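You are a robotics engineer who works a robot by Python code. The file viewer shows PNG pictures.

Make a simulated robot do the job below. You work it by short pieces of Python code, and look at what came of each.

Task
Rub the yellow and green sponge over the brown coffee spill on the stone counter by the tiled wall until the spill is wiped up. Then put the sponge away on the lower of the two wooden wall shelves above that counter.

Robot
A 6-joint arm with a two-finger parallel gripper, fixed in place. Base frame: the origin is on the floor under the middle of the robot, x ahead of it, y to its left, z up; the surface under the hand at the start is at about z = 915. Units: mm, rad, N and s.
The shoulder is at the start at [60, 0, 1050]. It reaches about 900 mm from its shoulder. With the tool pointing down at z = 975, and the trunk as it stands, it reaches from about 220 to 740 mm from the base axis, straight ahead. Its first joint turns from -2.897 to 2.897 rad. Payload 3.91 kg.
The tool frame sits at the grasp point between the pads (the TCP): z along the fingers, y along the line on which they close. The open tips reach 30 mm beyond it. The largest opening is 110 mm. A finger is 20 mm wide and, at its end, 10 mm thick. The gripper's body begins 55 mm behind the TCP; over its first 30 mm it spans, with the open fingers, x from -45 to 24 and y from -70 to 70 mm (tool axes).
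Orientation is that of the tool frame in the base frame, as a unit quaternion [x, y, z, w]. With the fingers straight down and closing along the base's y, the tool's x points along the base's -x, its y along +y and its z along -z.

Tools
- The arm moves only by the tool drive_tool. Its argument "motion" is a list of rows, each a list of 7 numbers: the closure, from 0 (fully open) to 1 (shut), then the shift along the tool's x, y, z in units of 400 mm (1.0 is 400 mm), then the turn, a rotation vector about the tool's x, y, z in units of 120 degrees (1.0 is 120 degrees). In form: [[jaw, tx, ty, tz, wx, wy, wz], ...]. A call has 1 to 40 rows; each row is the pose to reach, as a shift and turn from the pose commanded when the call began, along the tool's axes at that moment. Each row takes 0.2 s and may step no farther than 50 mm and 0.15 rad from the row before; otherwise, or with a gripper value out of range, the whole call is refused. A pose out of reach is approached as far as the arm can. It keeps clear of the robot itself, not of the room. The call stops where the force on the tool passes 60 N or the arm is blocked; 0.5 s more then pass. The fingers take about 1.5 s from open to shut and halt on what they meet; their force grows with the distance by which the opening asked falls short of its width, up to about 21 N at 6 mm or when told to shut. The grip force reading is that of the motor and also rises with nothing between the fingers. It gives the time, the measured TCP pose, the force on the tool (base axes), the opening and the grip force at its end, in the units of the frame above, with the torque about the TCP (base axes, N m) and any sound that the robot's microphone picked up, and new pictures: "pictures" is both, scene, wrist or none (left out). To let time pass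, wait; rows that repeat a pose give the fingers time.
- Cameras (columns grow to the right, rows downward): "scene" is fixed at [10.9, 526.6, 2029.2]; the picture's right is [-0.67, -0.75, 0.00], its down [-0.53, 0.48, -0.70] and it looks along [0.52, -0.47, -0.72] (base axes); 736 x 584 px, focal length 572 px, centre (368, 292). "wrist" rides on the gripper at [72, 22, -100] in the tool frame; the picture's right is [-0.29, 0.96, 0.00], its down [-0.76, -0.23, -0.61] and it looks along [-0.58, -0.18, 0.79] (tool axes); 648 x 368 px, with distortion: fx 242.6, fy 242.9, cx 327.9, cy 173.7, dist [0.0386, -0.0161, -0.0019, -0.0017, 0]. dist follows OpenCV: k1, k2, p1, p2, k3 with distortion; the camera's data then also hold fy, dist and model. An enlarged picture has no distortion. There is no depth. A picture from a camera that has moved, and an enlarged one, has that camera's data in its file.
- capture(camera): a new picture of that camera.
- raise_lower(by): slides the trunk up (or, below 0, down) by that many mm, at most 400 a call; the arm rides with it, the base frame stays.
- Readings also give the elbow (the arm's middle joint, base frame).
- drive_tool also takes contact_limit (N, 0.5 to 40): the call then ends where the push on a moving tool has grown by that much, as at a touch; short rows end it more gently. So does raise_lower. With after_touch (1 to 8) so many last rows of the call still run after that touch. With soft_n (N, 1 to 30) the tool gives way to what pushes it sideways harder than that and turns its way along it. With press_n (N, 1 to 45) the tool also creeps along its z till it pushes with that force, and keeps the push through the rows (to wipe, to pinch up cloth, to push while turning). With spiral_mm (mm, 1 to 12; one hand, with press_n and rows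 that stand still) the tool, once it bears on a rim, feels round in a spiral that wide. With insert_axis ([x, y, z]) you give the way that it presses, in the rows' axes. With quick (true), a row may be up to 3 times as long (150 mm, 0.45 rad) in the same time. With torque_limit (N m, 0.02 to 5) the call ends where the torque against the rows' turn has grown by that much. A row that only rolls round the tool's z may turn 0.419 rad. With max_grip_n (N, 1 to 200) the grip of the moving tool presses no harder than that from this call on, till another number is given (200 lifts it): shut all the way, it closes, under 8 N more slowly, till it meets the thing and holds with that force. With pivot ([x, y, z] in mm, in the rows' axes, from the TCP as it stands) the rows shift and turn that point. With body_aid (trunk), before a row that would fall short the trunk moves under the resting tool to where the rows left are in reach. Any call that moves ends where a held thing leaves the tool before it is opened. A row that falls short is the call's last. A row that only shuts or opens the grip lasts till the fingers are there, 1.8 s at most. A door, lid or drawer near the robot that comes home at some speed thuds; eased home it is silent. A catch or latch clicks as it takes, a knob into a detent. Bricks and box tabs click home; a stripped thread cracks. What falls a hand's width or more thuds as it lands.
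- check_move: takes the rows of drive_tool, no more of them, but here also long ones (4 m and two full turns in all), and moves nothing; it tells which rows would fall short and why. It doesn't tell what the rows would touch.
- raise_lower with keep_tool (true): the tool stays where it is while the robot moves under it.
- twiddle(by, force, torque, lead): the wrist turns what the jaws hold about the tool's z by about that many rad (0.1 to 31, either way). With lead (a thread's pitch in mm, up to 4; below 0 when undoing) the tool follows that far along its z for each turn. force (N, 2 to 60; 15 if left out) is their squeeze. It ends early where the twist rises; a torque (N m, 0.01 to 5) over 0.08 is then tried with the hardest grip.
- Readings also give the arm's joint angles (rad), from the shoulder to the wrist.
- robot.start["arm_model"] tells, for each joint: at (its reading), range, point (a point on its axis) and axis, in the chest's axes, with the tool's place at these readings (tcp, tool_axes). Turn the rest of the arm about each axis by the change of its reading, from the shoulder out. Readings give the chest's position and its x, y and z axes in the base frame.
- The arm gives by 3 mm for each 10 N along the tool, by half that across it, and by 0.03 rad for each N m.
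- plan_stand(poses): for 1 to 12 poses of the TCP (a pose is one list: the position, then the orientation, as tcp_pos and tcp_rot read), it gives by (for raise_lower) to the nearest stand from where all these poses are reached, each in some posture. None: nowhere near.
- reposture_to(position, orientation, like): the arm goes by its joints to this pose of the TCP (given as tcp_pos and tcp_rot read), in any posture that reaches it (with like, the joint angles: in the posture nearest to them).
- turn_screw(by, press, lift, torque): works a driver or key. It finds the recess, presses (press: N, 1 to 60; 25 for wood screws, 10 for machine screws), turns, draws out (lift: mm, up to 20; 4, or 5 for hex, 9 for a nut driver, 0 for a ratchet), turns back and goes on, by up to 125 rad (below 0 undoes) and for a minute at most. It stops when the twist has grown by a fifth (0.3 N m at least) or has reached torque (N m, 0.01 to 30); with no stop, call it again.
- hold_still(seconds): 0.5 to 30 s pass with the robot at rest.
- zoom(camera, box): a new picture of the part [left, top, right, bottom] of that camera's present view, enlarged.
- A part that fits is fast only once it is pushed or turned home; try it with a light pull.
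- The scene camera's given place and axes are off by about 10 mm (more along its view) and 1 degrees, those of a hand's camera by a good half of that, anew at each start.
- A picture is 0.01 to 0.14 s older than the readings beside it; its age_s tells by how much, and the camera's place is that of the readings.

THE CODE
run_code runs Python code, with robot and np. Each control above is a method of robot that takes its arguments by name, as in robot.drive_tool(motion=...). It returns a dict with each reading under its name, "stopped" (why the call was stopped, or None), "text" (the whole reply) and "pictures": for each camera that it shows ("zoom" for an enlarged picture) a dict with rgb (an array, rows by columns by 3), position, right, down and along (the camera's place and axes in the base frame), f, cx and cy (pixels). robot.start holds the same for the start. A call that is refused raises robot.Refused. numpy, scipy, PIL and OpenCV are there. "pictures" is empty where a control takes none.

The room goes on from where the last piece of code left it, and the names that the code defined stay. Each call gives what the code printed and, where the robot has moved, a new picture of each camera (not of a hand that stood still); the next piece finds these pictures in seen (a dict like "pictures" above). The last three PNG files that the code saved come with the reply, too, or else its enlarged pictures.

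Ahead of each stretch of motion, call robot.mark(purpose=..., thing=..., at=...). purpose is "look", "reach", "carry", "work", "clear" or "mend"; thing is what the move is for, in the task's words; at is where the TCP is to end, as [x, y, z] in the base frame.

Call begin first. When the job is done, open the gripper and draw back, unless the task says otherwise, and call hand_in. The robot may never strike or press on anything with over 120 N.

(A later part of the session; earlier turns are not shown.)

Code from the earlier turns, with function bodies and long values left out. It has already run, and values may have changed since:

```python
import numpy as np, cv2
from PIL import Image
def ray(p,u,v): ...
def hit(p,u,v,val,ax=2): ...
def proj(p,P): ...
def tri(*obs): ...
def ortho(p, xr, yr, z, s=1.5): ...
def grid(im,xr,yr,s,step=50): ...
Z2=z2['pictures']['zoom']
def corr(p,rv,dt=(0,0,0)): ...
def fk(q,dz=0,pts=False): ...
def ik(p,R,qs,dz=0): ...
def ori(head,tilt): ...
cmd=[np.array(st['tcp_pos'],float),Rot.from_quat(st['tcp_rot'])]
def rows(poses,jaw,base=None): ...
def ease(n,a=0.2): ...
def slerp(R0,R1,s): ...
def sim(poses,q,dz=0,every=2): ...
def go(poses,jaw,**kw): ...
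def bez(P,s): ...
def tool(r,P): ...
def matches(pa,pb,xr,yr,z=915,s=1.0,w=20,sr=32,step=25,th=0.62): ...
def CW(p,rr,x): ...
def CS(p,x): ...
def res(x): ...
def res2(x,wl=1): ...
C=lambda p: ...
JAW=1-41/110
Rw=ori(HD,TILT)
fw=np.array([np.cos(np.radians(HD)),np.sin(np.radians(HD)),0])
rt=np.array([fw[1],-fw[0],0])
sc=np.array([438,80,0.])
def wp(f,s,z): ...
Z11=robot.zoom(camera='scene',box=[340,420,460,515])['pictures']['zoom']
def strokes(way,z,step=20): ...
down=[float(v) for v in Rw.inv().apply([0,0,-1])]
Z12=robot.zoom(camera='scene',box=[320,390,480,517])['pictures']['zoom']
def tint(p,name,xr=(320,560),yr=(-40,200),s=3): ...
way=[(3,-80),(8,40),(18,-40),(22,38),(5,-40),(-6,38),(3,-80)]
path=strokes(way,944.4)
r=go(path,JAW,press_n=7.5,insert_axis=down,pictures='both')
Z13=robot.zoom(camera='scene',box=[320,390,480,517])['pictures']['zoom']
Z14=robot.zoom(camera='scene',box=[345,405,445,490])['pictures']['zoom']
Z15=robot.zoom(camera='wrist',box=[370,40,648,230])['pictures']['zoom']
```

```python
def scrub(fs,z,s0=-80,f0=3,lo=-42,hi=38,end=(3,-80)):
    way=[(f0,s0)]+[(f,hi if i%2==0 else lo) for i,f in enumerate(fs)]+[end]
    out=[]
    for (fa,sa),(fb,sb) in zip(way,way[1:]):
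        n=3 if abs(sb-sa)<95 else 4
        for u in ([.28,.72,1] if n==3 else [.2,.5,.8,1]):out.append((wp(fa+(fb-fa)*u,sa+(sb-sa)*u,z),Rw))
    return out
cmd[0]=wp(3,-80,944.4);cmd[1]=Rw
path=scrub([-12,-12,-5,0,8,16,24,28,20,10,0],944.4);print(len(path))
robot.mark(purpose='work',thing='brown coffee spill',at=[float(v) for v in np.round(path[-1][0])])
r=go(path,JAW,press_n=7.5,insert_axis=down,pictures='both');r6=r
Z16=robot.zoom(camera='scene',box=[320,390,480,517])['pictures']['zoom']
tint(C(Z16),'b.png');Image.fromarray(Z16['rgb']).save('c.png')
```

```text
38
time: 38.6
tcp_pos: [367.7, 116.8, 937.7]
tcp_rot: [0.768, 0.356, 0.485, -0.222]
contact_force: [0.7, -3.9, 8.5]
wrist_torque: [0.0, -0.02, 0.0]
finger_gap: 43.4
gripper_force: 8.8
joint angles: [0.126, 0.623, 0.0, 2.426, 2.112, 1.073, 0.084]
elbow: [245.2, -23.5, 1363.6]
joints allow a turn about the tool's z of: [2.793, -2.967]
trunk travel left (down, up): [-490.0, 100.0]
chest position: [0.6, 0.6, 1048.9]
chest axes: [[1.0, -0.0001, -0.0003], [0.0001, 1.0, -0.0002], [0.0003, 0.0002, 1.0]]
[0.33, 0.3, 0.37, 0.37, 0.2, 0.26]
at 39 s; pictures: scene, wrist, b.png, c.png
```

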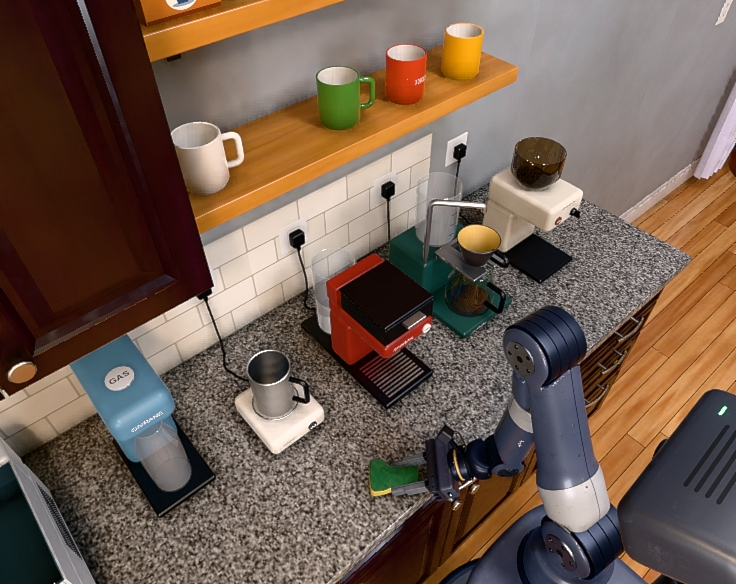

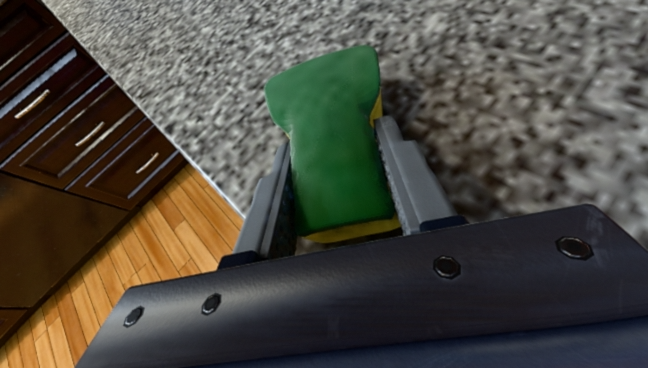

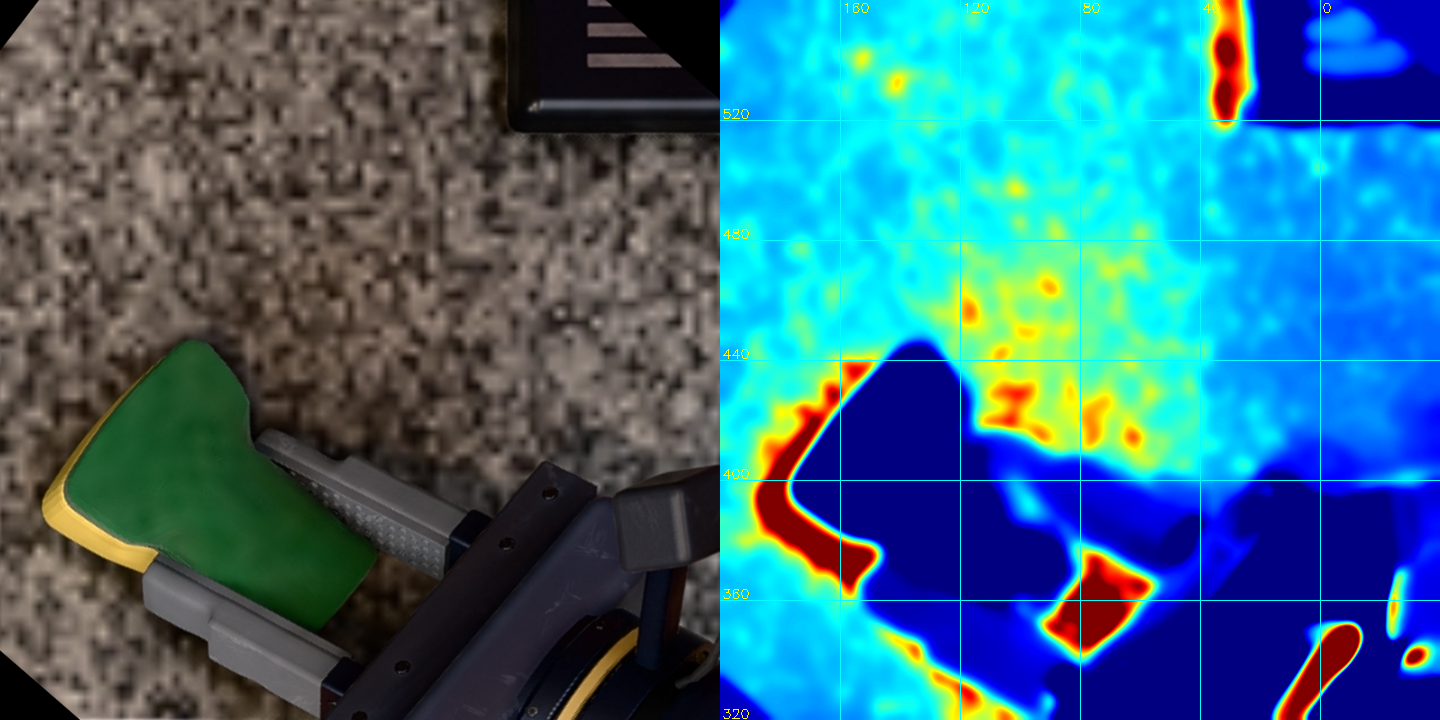

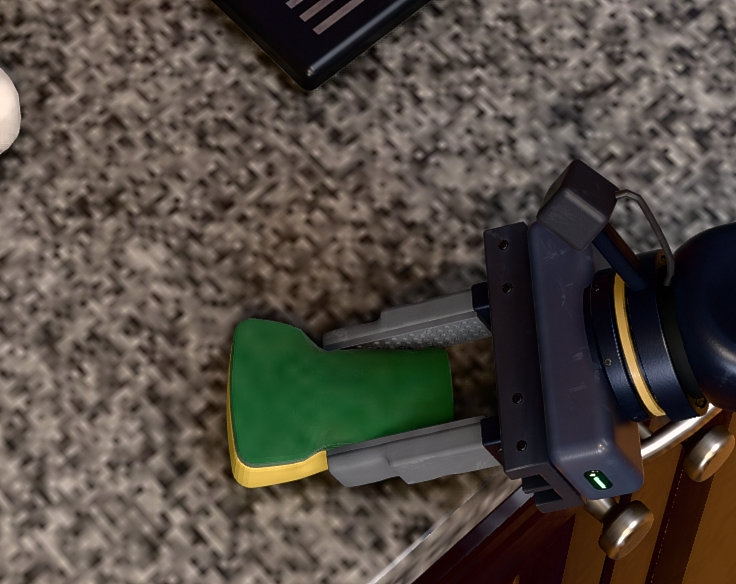

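```python
xr=(330,550);yr=(-20,200);s=2.2
def lo(p):return np.log(cv2.GaussianBlur(ortho(C(p),xr,yr,916,s).astype(np.float32),(0,0),3)+1)
def dmap(a,b,mode):
    d=lo(a)-lo(b)
    t=(d[...,0]-d[...,2]) if mode==0 else -d.mean(2)
    v=cv2.applyColorMap(np.clip((t+0.2)/0.4*255,0,255).astype(np.uint8),cv2.COLORMAP_JET)[...,::-1]
    return grid(np.ascontiguousarray(v),xr,yr,s,40)
Image.fromarray(np.vstack([np.hstack([dmap(z,Z2,m) for z in (Z12,Z13,Z16)]) for m in (0,1)])).save('a.png')
Image.fromarray(np.vstack([np.hstack([dmap(a,b,m) for a,b in ((Z13,Z12),(Z16,Z13),(Z16,Z12))]) for m in (0,1)])).save('b.png')
Image.fromarray(np.hstack([ortho(C(z),xr,yr,916,s) for z in (Z12,Z13,Z16)])).save('c.png')
```

```text
at 39 s; pictures: a.png, b.png, c.png
```

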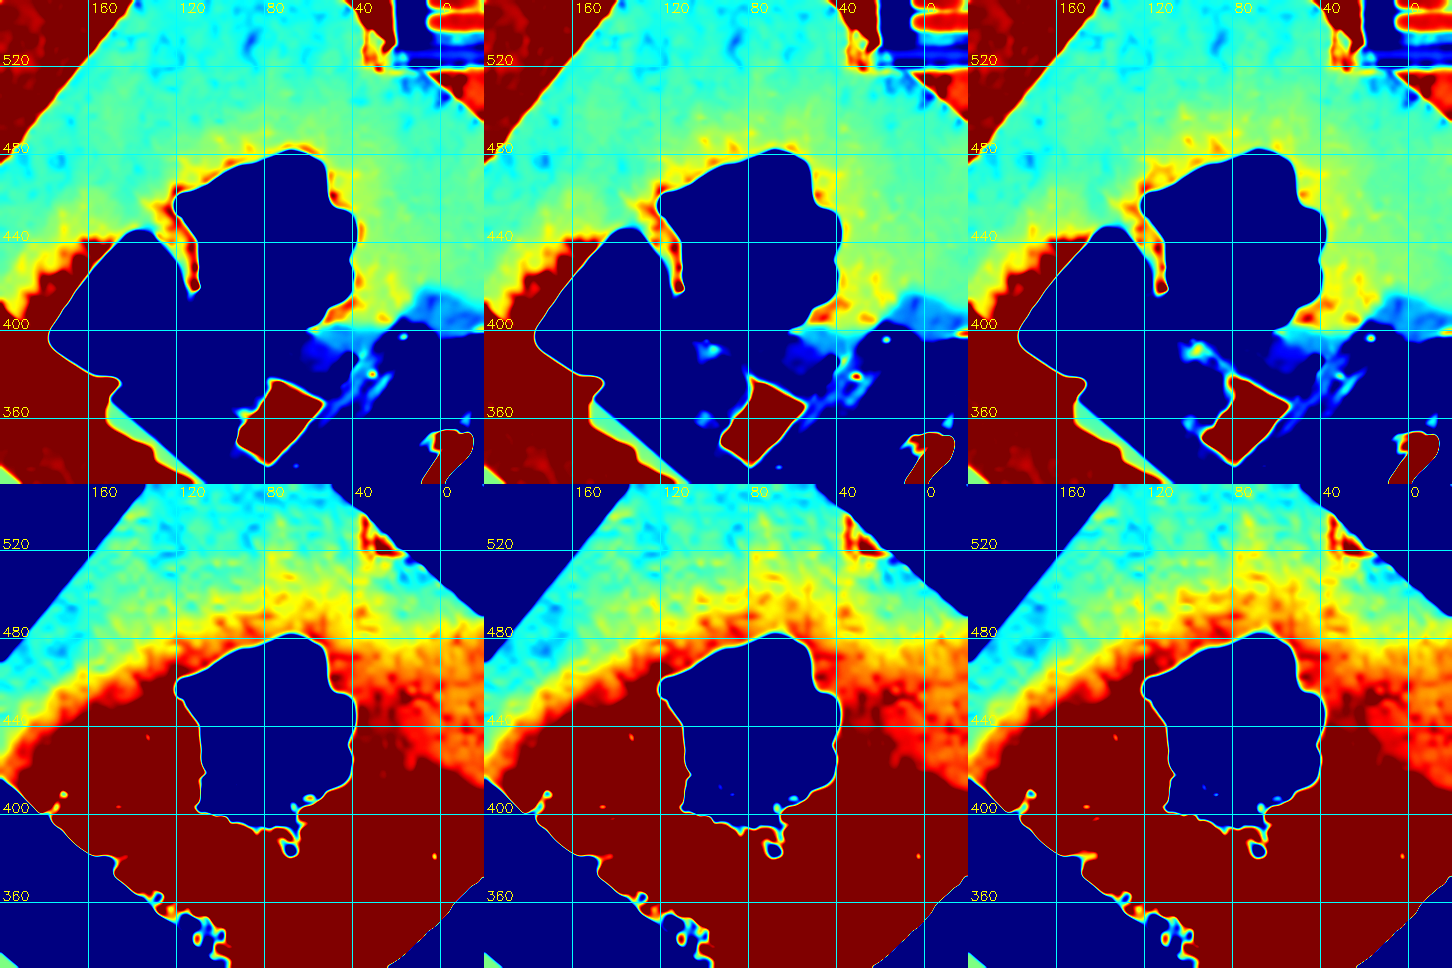

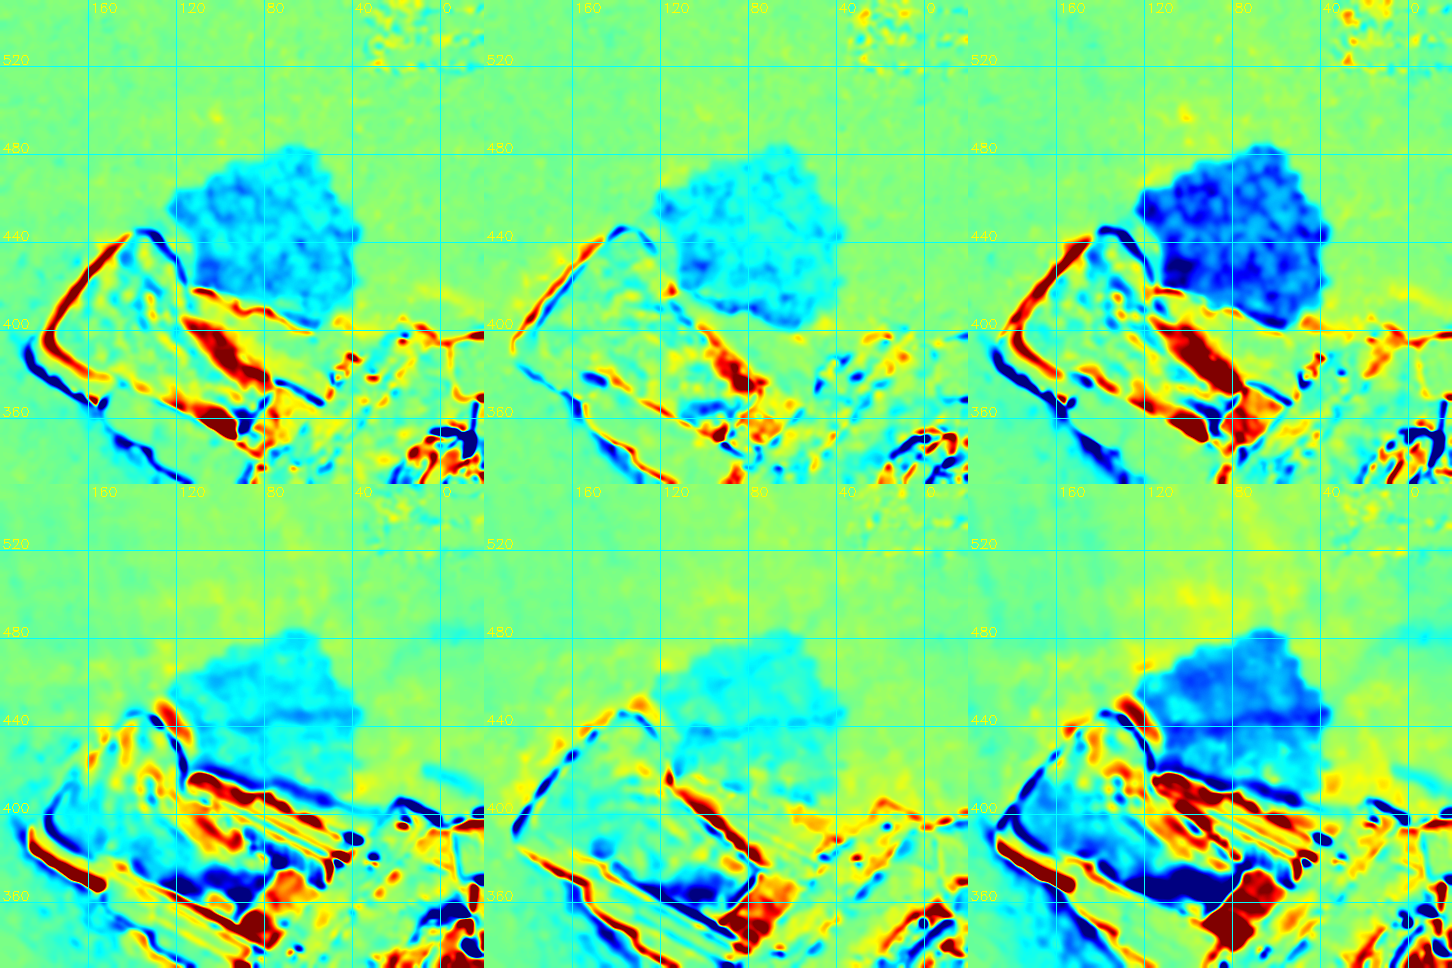

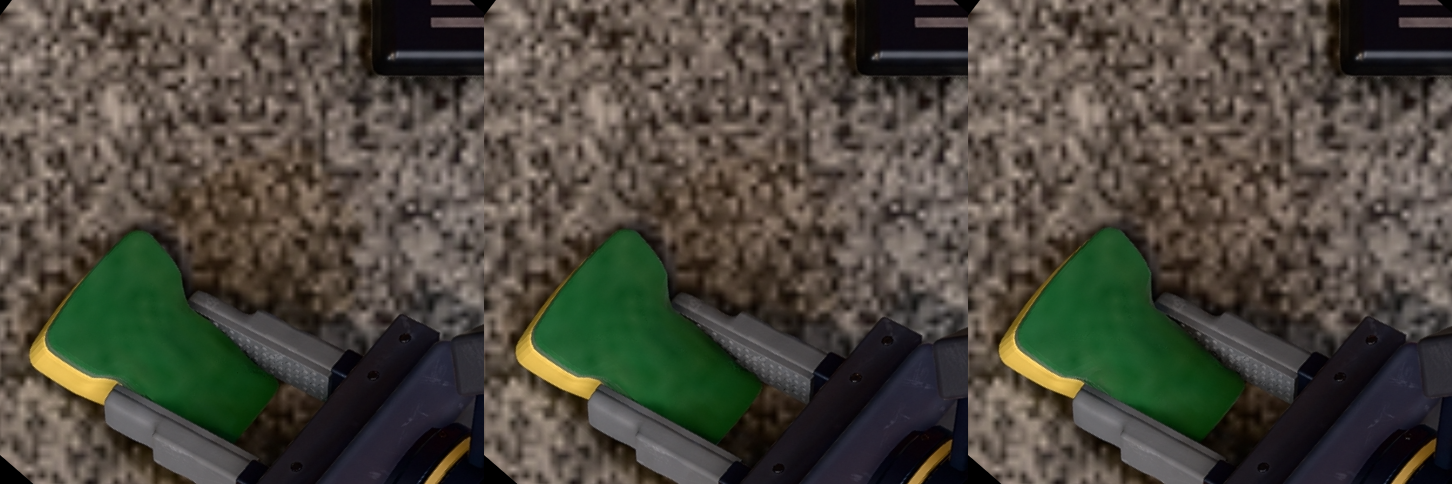

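```python
robot.mark(purpose='look',thing='brown coffee spill',at=[368,117,938])
r=robot.hold_still(seconds=3);print(r['text'])
Z17=robot.zoom(camera='scene',box=[320,390,480,517])['pictures']['zoom']
tint(C(Z17),'x.png')
def dmap(a,b,mode,rg=0.08):
    d=lo(a)-lo(b)
    t=(d[...,0]-d[...,2]) if mode==0 else -d.mean(2)
    print(round(float(t[int((550-465)*s):int((550-425)*s),int((200-100)*s):int((200-55)*s)].mean()),4),end=' ')
    v=cv2.applyColorMap(np.clip((t+rg)/(2*rg)*255,0,255).astype(np.uint8),cv2.COLORMAP_JET)[...,::-1]
    return grid(np.ascontiguousarray(v),xr,yr,s,40)
Image.fromarray(np.vstack([np.hstack([dmap(a,b,m) for a,b in ((Z13,Z12),(Z16,Z13),(Z17,Z16))]) for m in (0,1)])).save('b.png')
```

```text
time: 41.6
tcp_pos: [367.6, 117.2, 937.6]
tcp_rot: [0.767, 0.357, 0.484, -0.224]
contact_force: [3.5, -3.6, 8.1]
mean force: [1.92, -3.46, 7.85]
wrist_torque: [0.02, -0.07, -0.05]
finger_gap: 43.4
gripper_force: 8.5
joint angles: [0.124, 0.623, 0.0, 2.424, 2.108, 1.073, 0.087]
elbow: [249.2, -23.1, 1362.0]
trunk travel left (down, up): [-490.0, 100.0]
chest position: [0.6, 0.4, 1049.0]
chest axes: [[1.0, 0.0, -0.0003], [0.0, 1.0, 0.0], [0.0003, 0.0, 1.0]]
[0.33, 0.3, 0.37, 0.37, 0.2, 0.26]
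-0.0635 -0.0468 -0.0006 -0.0517 -0.0379 -0.0055
at 42 s; pictures: scene, wrist, x.png, b.png
```

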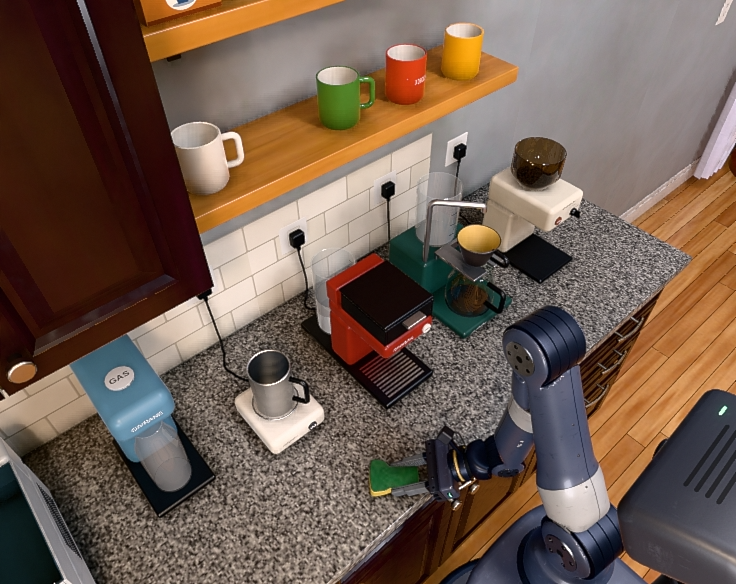

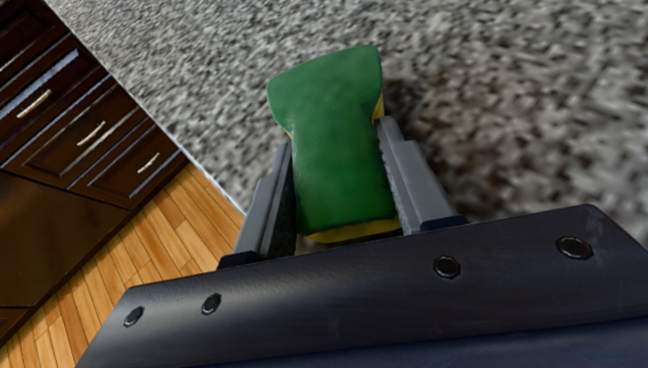

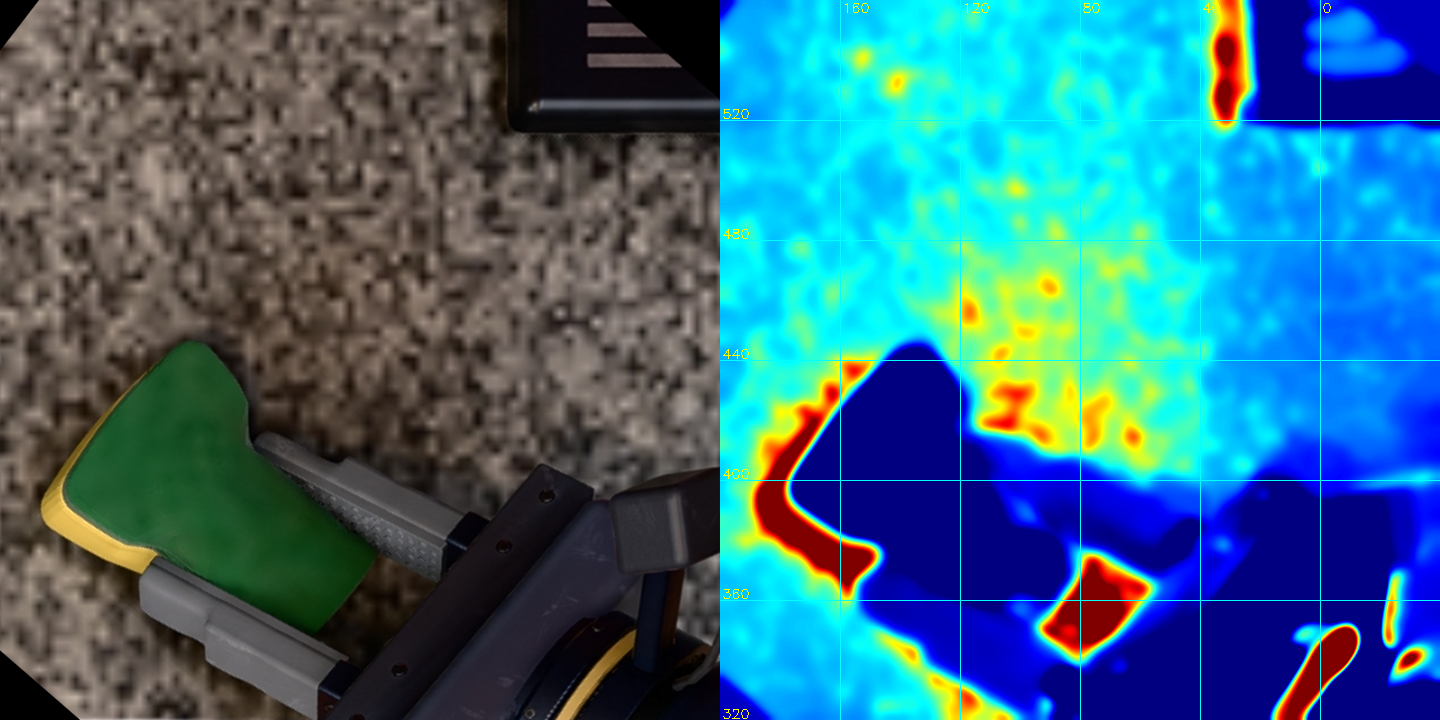

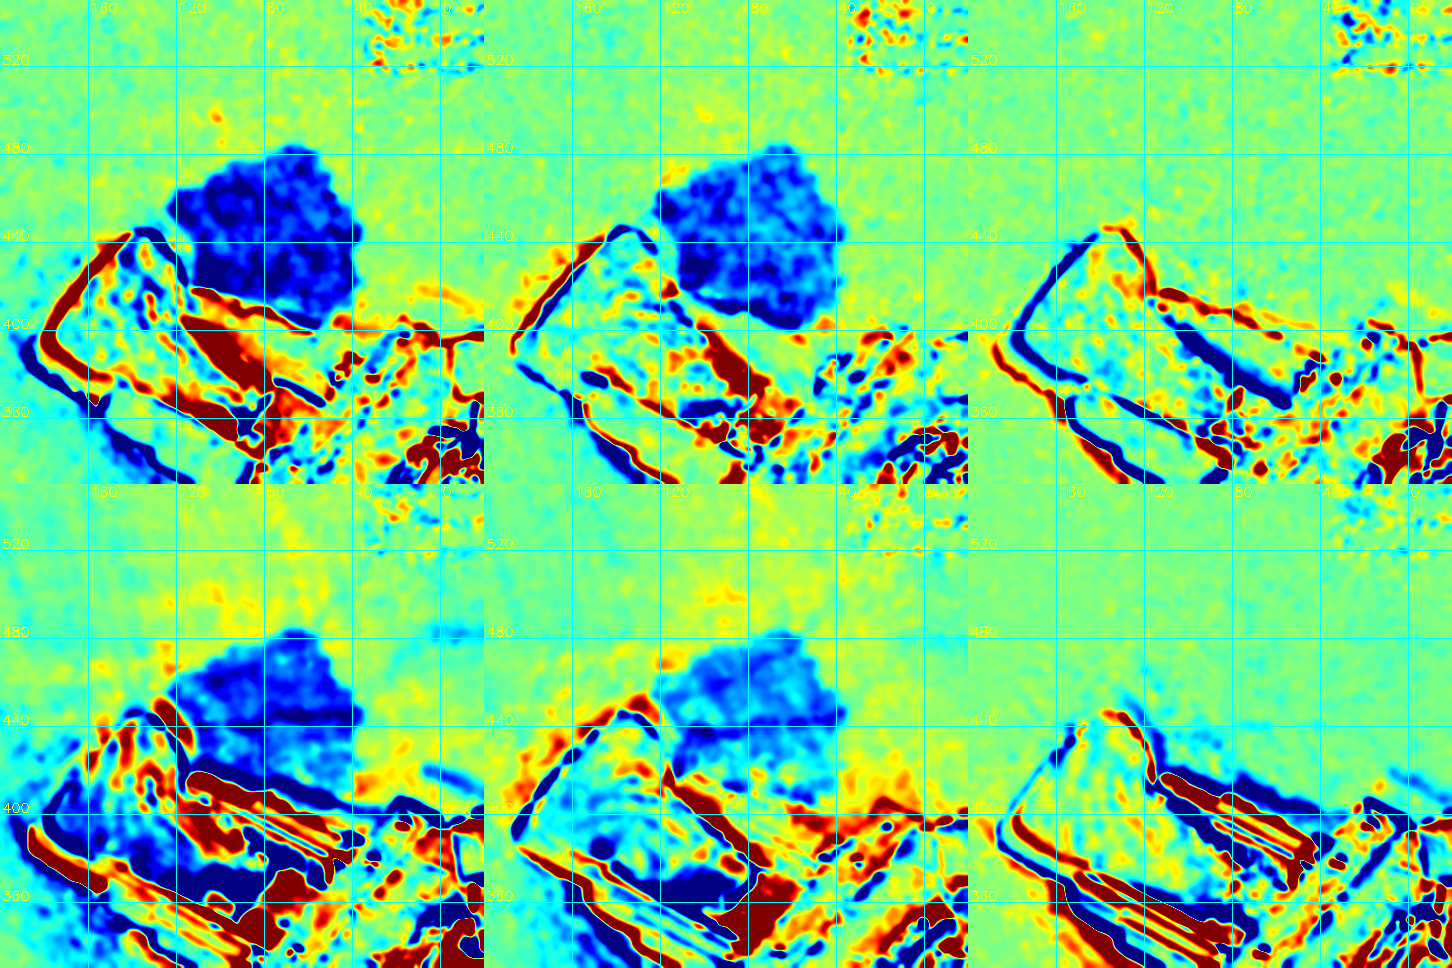

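```python
from scipy import ndimage as ndi
d=lo(Z16)-lo(Z12);t=d[...,0]-d[...,2]
lab,n=ndi.label(cv2.GaussianBlur(t,(0,0),1)<-0.05);M=ndi.binary_fill_holes(lab==lab[int((550-445)*s),int((200-75)*s)])
sd=(ndi.distance_transform_edt(M)-ndi.distance_transform_edt(~M))/s
I,J=np.indices(M.shape);XX=550-I/s;YY=200-J/s
ok=((XX-438)*rt[0]+(YY-80)*rt[1])>-3
def prof(z):
    im=cv2.GaussianBlur(ortho(C(z),xr,yr,916,s).astype(np.float32),(0,0),1)
    return [round(float(np.log(im[...,0][m].sum()/im[...,2][m].sum())),3) for m in [ok&(sd>=a)&(sd<b)&(XX>405) for a,b in zip(E,E[1:])]]
E=[-40,-30,-20,-14,-10,-6,-3,-1,1,3,6,10,15,20,30]
print(E)
for z in (Z2,Z11,Z12,Z13,Z16,Z17):print(prof(z))
```

```text
[-40, -30, -20, -14, -10, -6, -3, -1, 1, 3, 6, 10, 15, 20, 30]
[0.214, 0.22, 0.216, 0.216, 0.214, 0.216, 0.222, 0.284, 0.73, 2.194, 3.052, 3.268, 3.288, 2.915]
[0.193, 0.209, 0.219, 0.226, 0.231, 0.238, 0.268, 0.351, 0.527, 0.974, 1.745, 2.226, 2.848, 2.98]
[0.195, 0.21, 0.219, 0.225, 0.23, 0.238, 0.269, 0.343, 0.411, 0.434, 0.418, 0.418, 0.47, 0.444]
[0.198, 0.214, 0.223, 0.231, 0.236, 0.246, 0.269, 0.311, 0.352, 0.372, 0.358, 0.36, 0.404, 0.382]
[0.201, 0.218, 0.227, 0.236, 0.242, 0.253, 0.269, 0.288, 0.312, 0.326, 0.316, 0.318, 0.355, 0.34]
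[0.201, 0.218, 0.228, 0.236, 0.242, 0.253, 0.268, 0.288, 0.312, 0.326, 0.316, 0.318, 0.356, 0.339]
at 42 s; pictures: none, as the robot has not moved
```

```python
JAW=1-35/110
cmd[0]=wp(3,-80,944.4);cmd[1]=Rw
way=[(3,-80),(-2,36),(-4,-34),(4,36),(10,-34),(16,36),(12,-34),(6,36),(3,-80)]
path=strokes(way,944.4,step=29);print(len(path))
robot.mark(purpose='work',thing='brown coffee spill',at=[float(v) for v in np.round(path[-1][0])])
r=go(path,JAW,press_n=6,insert_axis=down,pictures='both');r7=r
Z18=robot.zoom(camera='scene',box=[320,390,480,517])['pictures']['zoom']
print(prof(Z17));print(prof(Z18))
tint(C(Z18),'a.png')
Image.fromarray(np.hstack([dmap(Z18,Z17,m) for m in (0,1)])).save('b.png')
```

```text
36
time: 49.2
tcp_pos: [369.0, 117.9, 938.2]
tcp_rot: [0.766, 0.358, 0.485, -0.223]
contact_force: [2.6, -1.2, 7.3]
wrist_torque: [-0.01, -0.12, -0.03]
finger_gap: 38.0
gripper_force: 11.2
joint angles: [0.126, 0.62, 0.0, 2.426, 2.108, 1.075, 0.084]
elbow: [247.2, -24.1, 1365.4]
joints allow a turn about the tool's z of: [2.793, -2.967]
trunk travel left (down, up): [-490.0, 100.0]
chest position: [0.6, 0.6, 1049.0]
chest axes: [[1.0, 0.0, -0.0004], [0.0, 1.0, -0.0002], [0.0004, 0.0002, 1.0]]
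[0.201, 0.218, 0.228, 0.236, 0.242, 0.253, 0.268, 0.288, 0.312, 0.326, 0.316, 0.318, 0.356, 0.339]
[0.2, 0.217, 0.227, 0.235, 0.242, 0.252, 0.267, 0.287, 0.309, 0.324, 0.315, 0.317, 0.353, 0.337]
[0.33, 0.3, 0.37, 0.36, 0.2, 0.26]
-0.0035 -0.0106
at 49 s; pictures: scene, wrist, a.png, b.png
```

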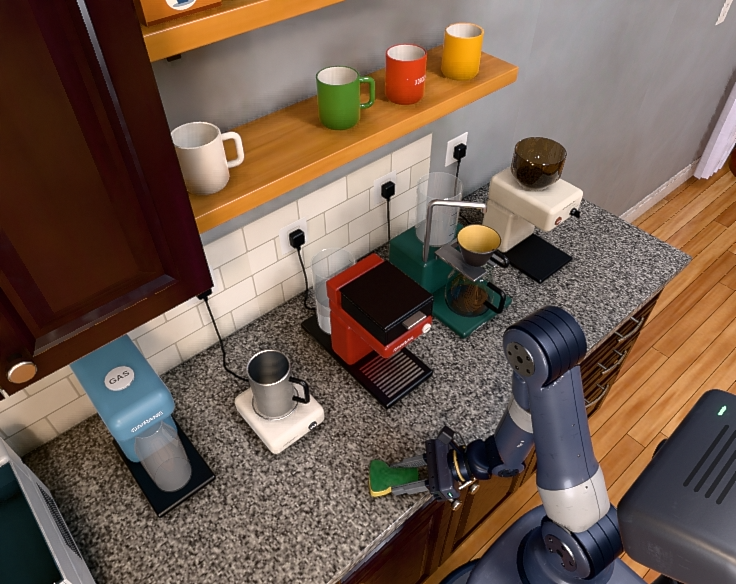

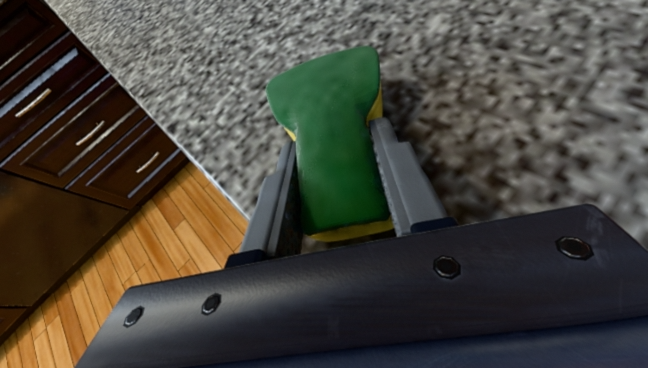

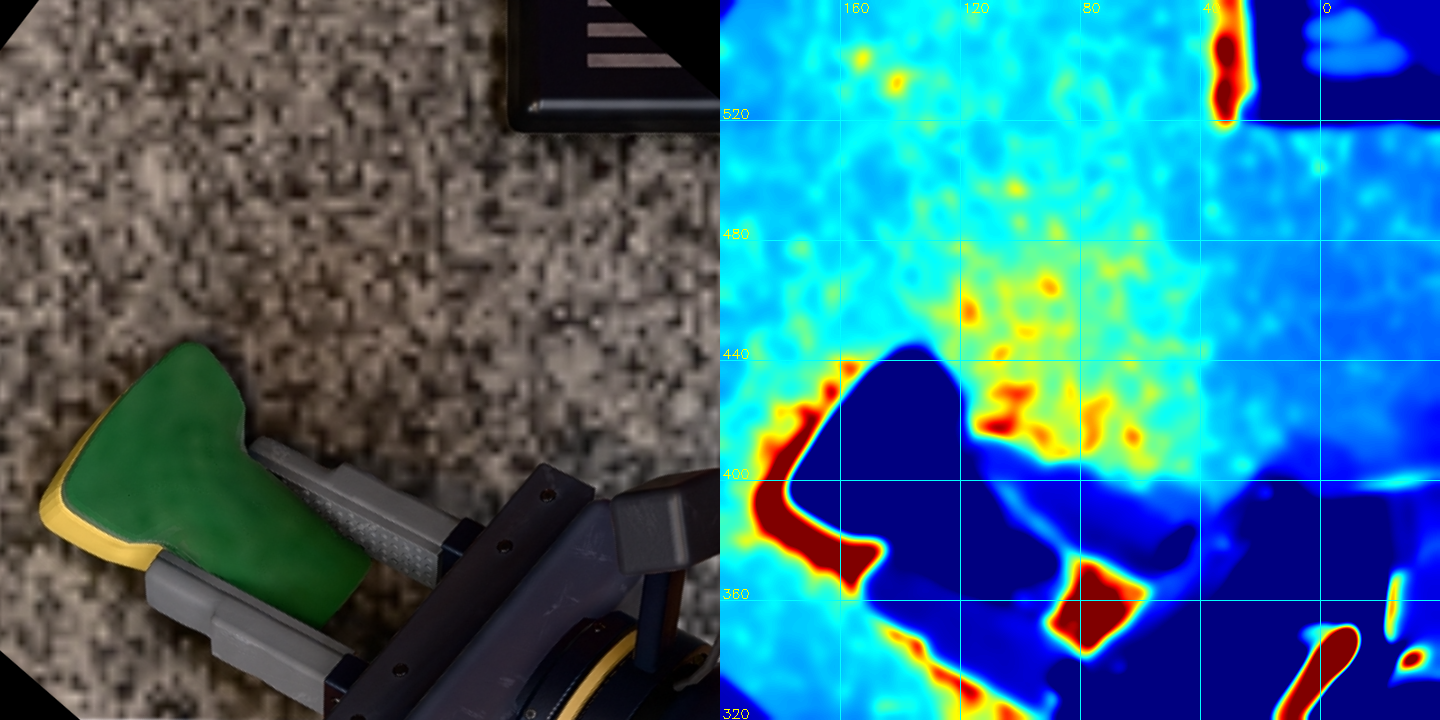

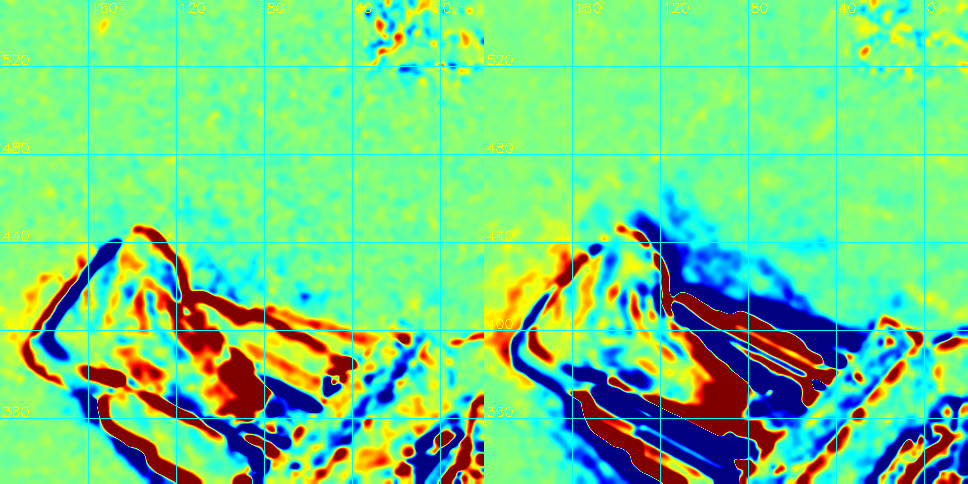

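```python
Z19=robot.zoom(camera='wrist',box=[400,50,640,210])['pictures']['zoom']
Z20=robot.zoom(camera='wrist',box=[450,55,570,125])['pictures']['zoom']
Z21=robot.zoom(camera='scene',box=[365,418,425,466])['pictures']['zoom']
def tv(p,lo_,hi_,sg=3):
    b=cv2.GaussianBlur(p['rgb'].astype(np.float32),(0,0),sg);t=np.log((b[...,0]+8)/(b[...,2]+8))
    return np.hstack([p['rgb'],cv2.applyColorMap(np.clip((t-lo_)/(hi_-lo_)*255,0,255).astype(np.uint8),cv2.COLORMAP_JET)[...,::-1]])
Image.fromarray(np.vstack([tv(Z19,-.1,.3),tv(Z20,-.1,.3),tv(Z15,-.1,.3)])).save('a.png')
Image.fromarray(tv(Z21,0.05,.45,5)).save('b.png')
```

```text
at 49 s; pictures: a.png, b.png
```

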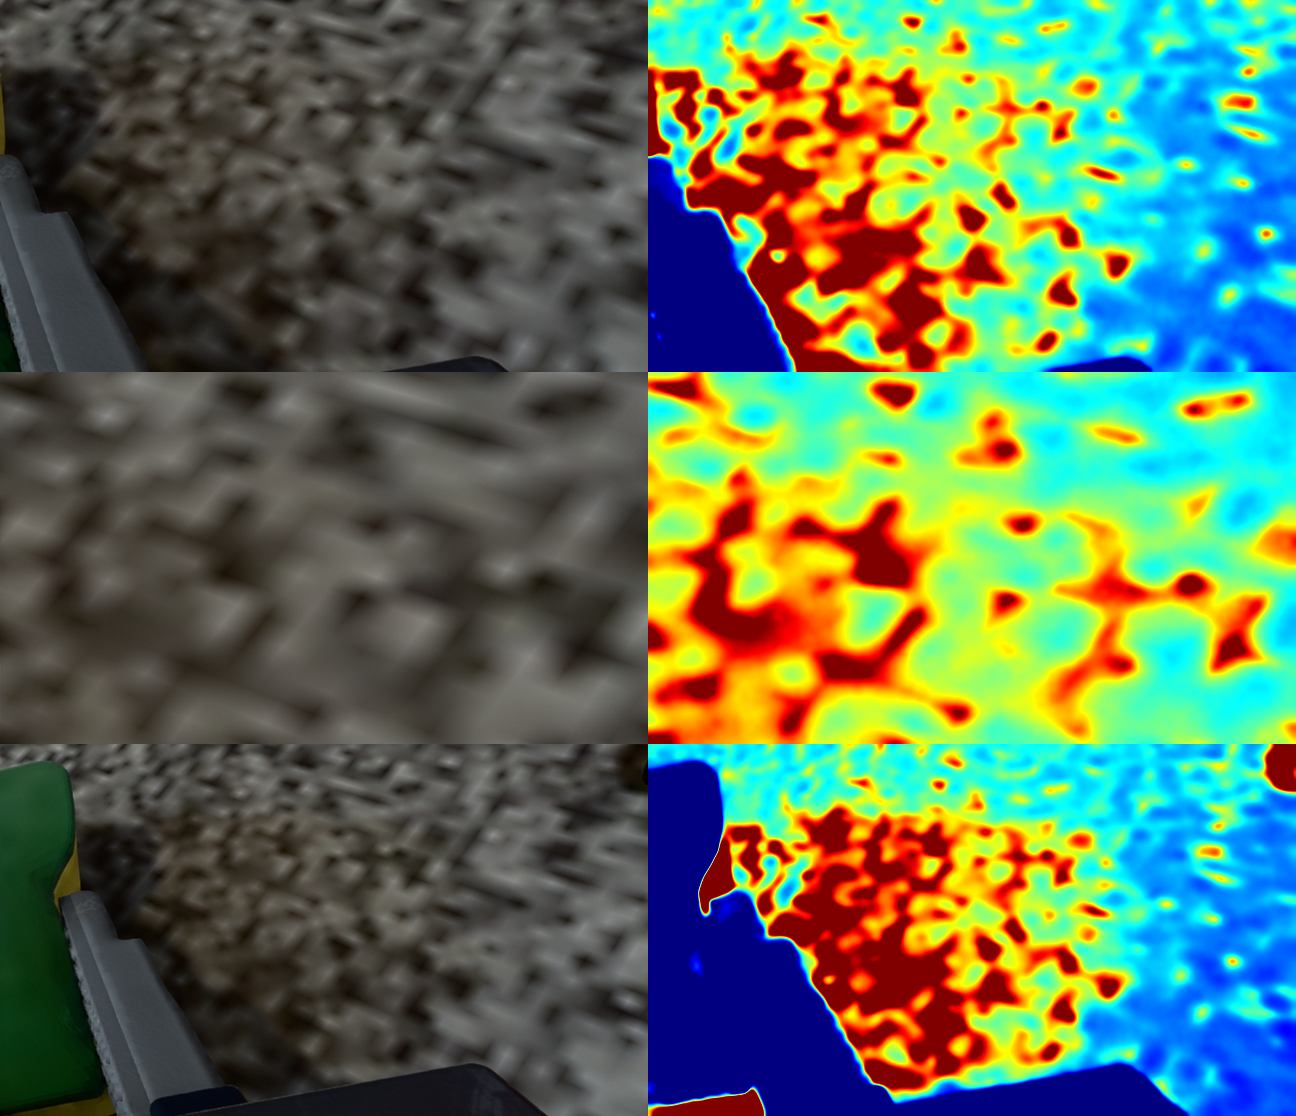

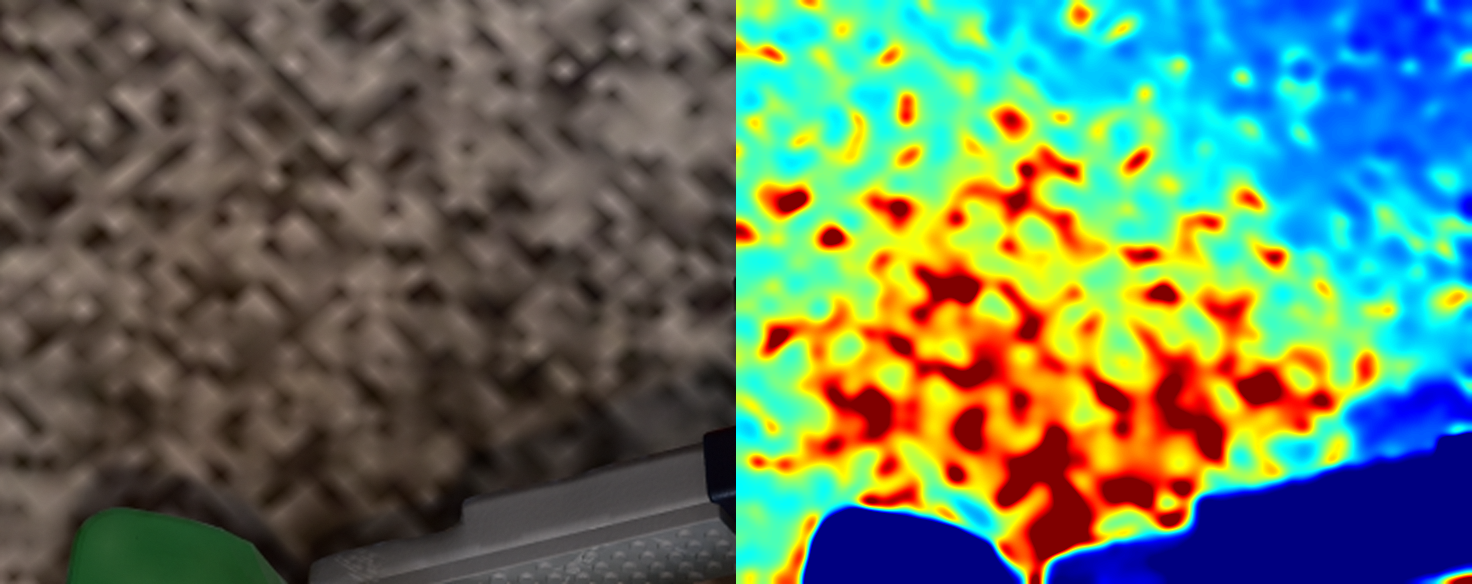

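```python
robot.mark(purpose='carry',thing='yellow and green sponge',at=[790,20,1468])
r=robot.raise_lower(by=100);print(r['text']);r8=r
Z22=robot.zoom(camera='scene',box=[320,390,480,517])['pictures']['zoom']
print(prof(Z22));tint(C(Z22),'a.png')
Z23=robot.zoom(camera='wrist',box=[180,20,600,260])['pictures']['zoom']
Image.fromarray(Z23['rgb']).save('b.png');Image.fromarray(Z22['rgb']).save('c.png')
```

```text
time: 51.3
tcp_pos: [365.8, 118.3, 1035.8]
tcp_rot: [0.769, 0.358, 0.48, -0.224]
contact_force: [-0.1, 0.5, -1.3]
wrist_torque: [-0.01, 0.0, 0.0]
finger_gap: 37.6
gripper_force: 9.4
joint angles: [0.119, 0.621, 0.0, 2.426, 2.108, 1.068, 0.089]
elbow: [246.6, -19.3, 1462.2]
trunk travel left (down, up): [-590.0, 0.0]
chest position: [0.6, 2.2, 1149.3]
chest axes: [[1.0, 0.0, -0.0004], [0.0, 1.0, -0.0004], [0.0004, 0.0004, 1.0]]
[0.186, 0.178, 0.166, 0.151, 0.12, 0.109, 0.111, 0.117, 0.12, 0.113, 0.104, 0.103, 0.09, 0.039]
[-0.19, 0.19, -0.19, -0.21, 0.24, 0.23]
at 51 s; pictures: scene, wrist, a.png, b.png, c.png
```

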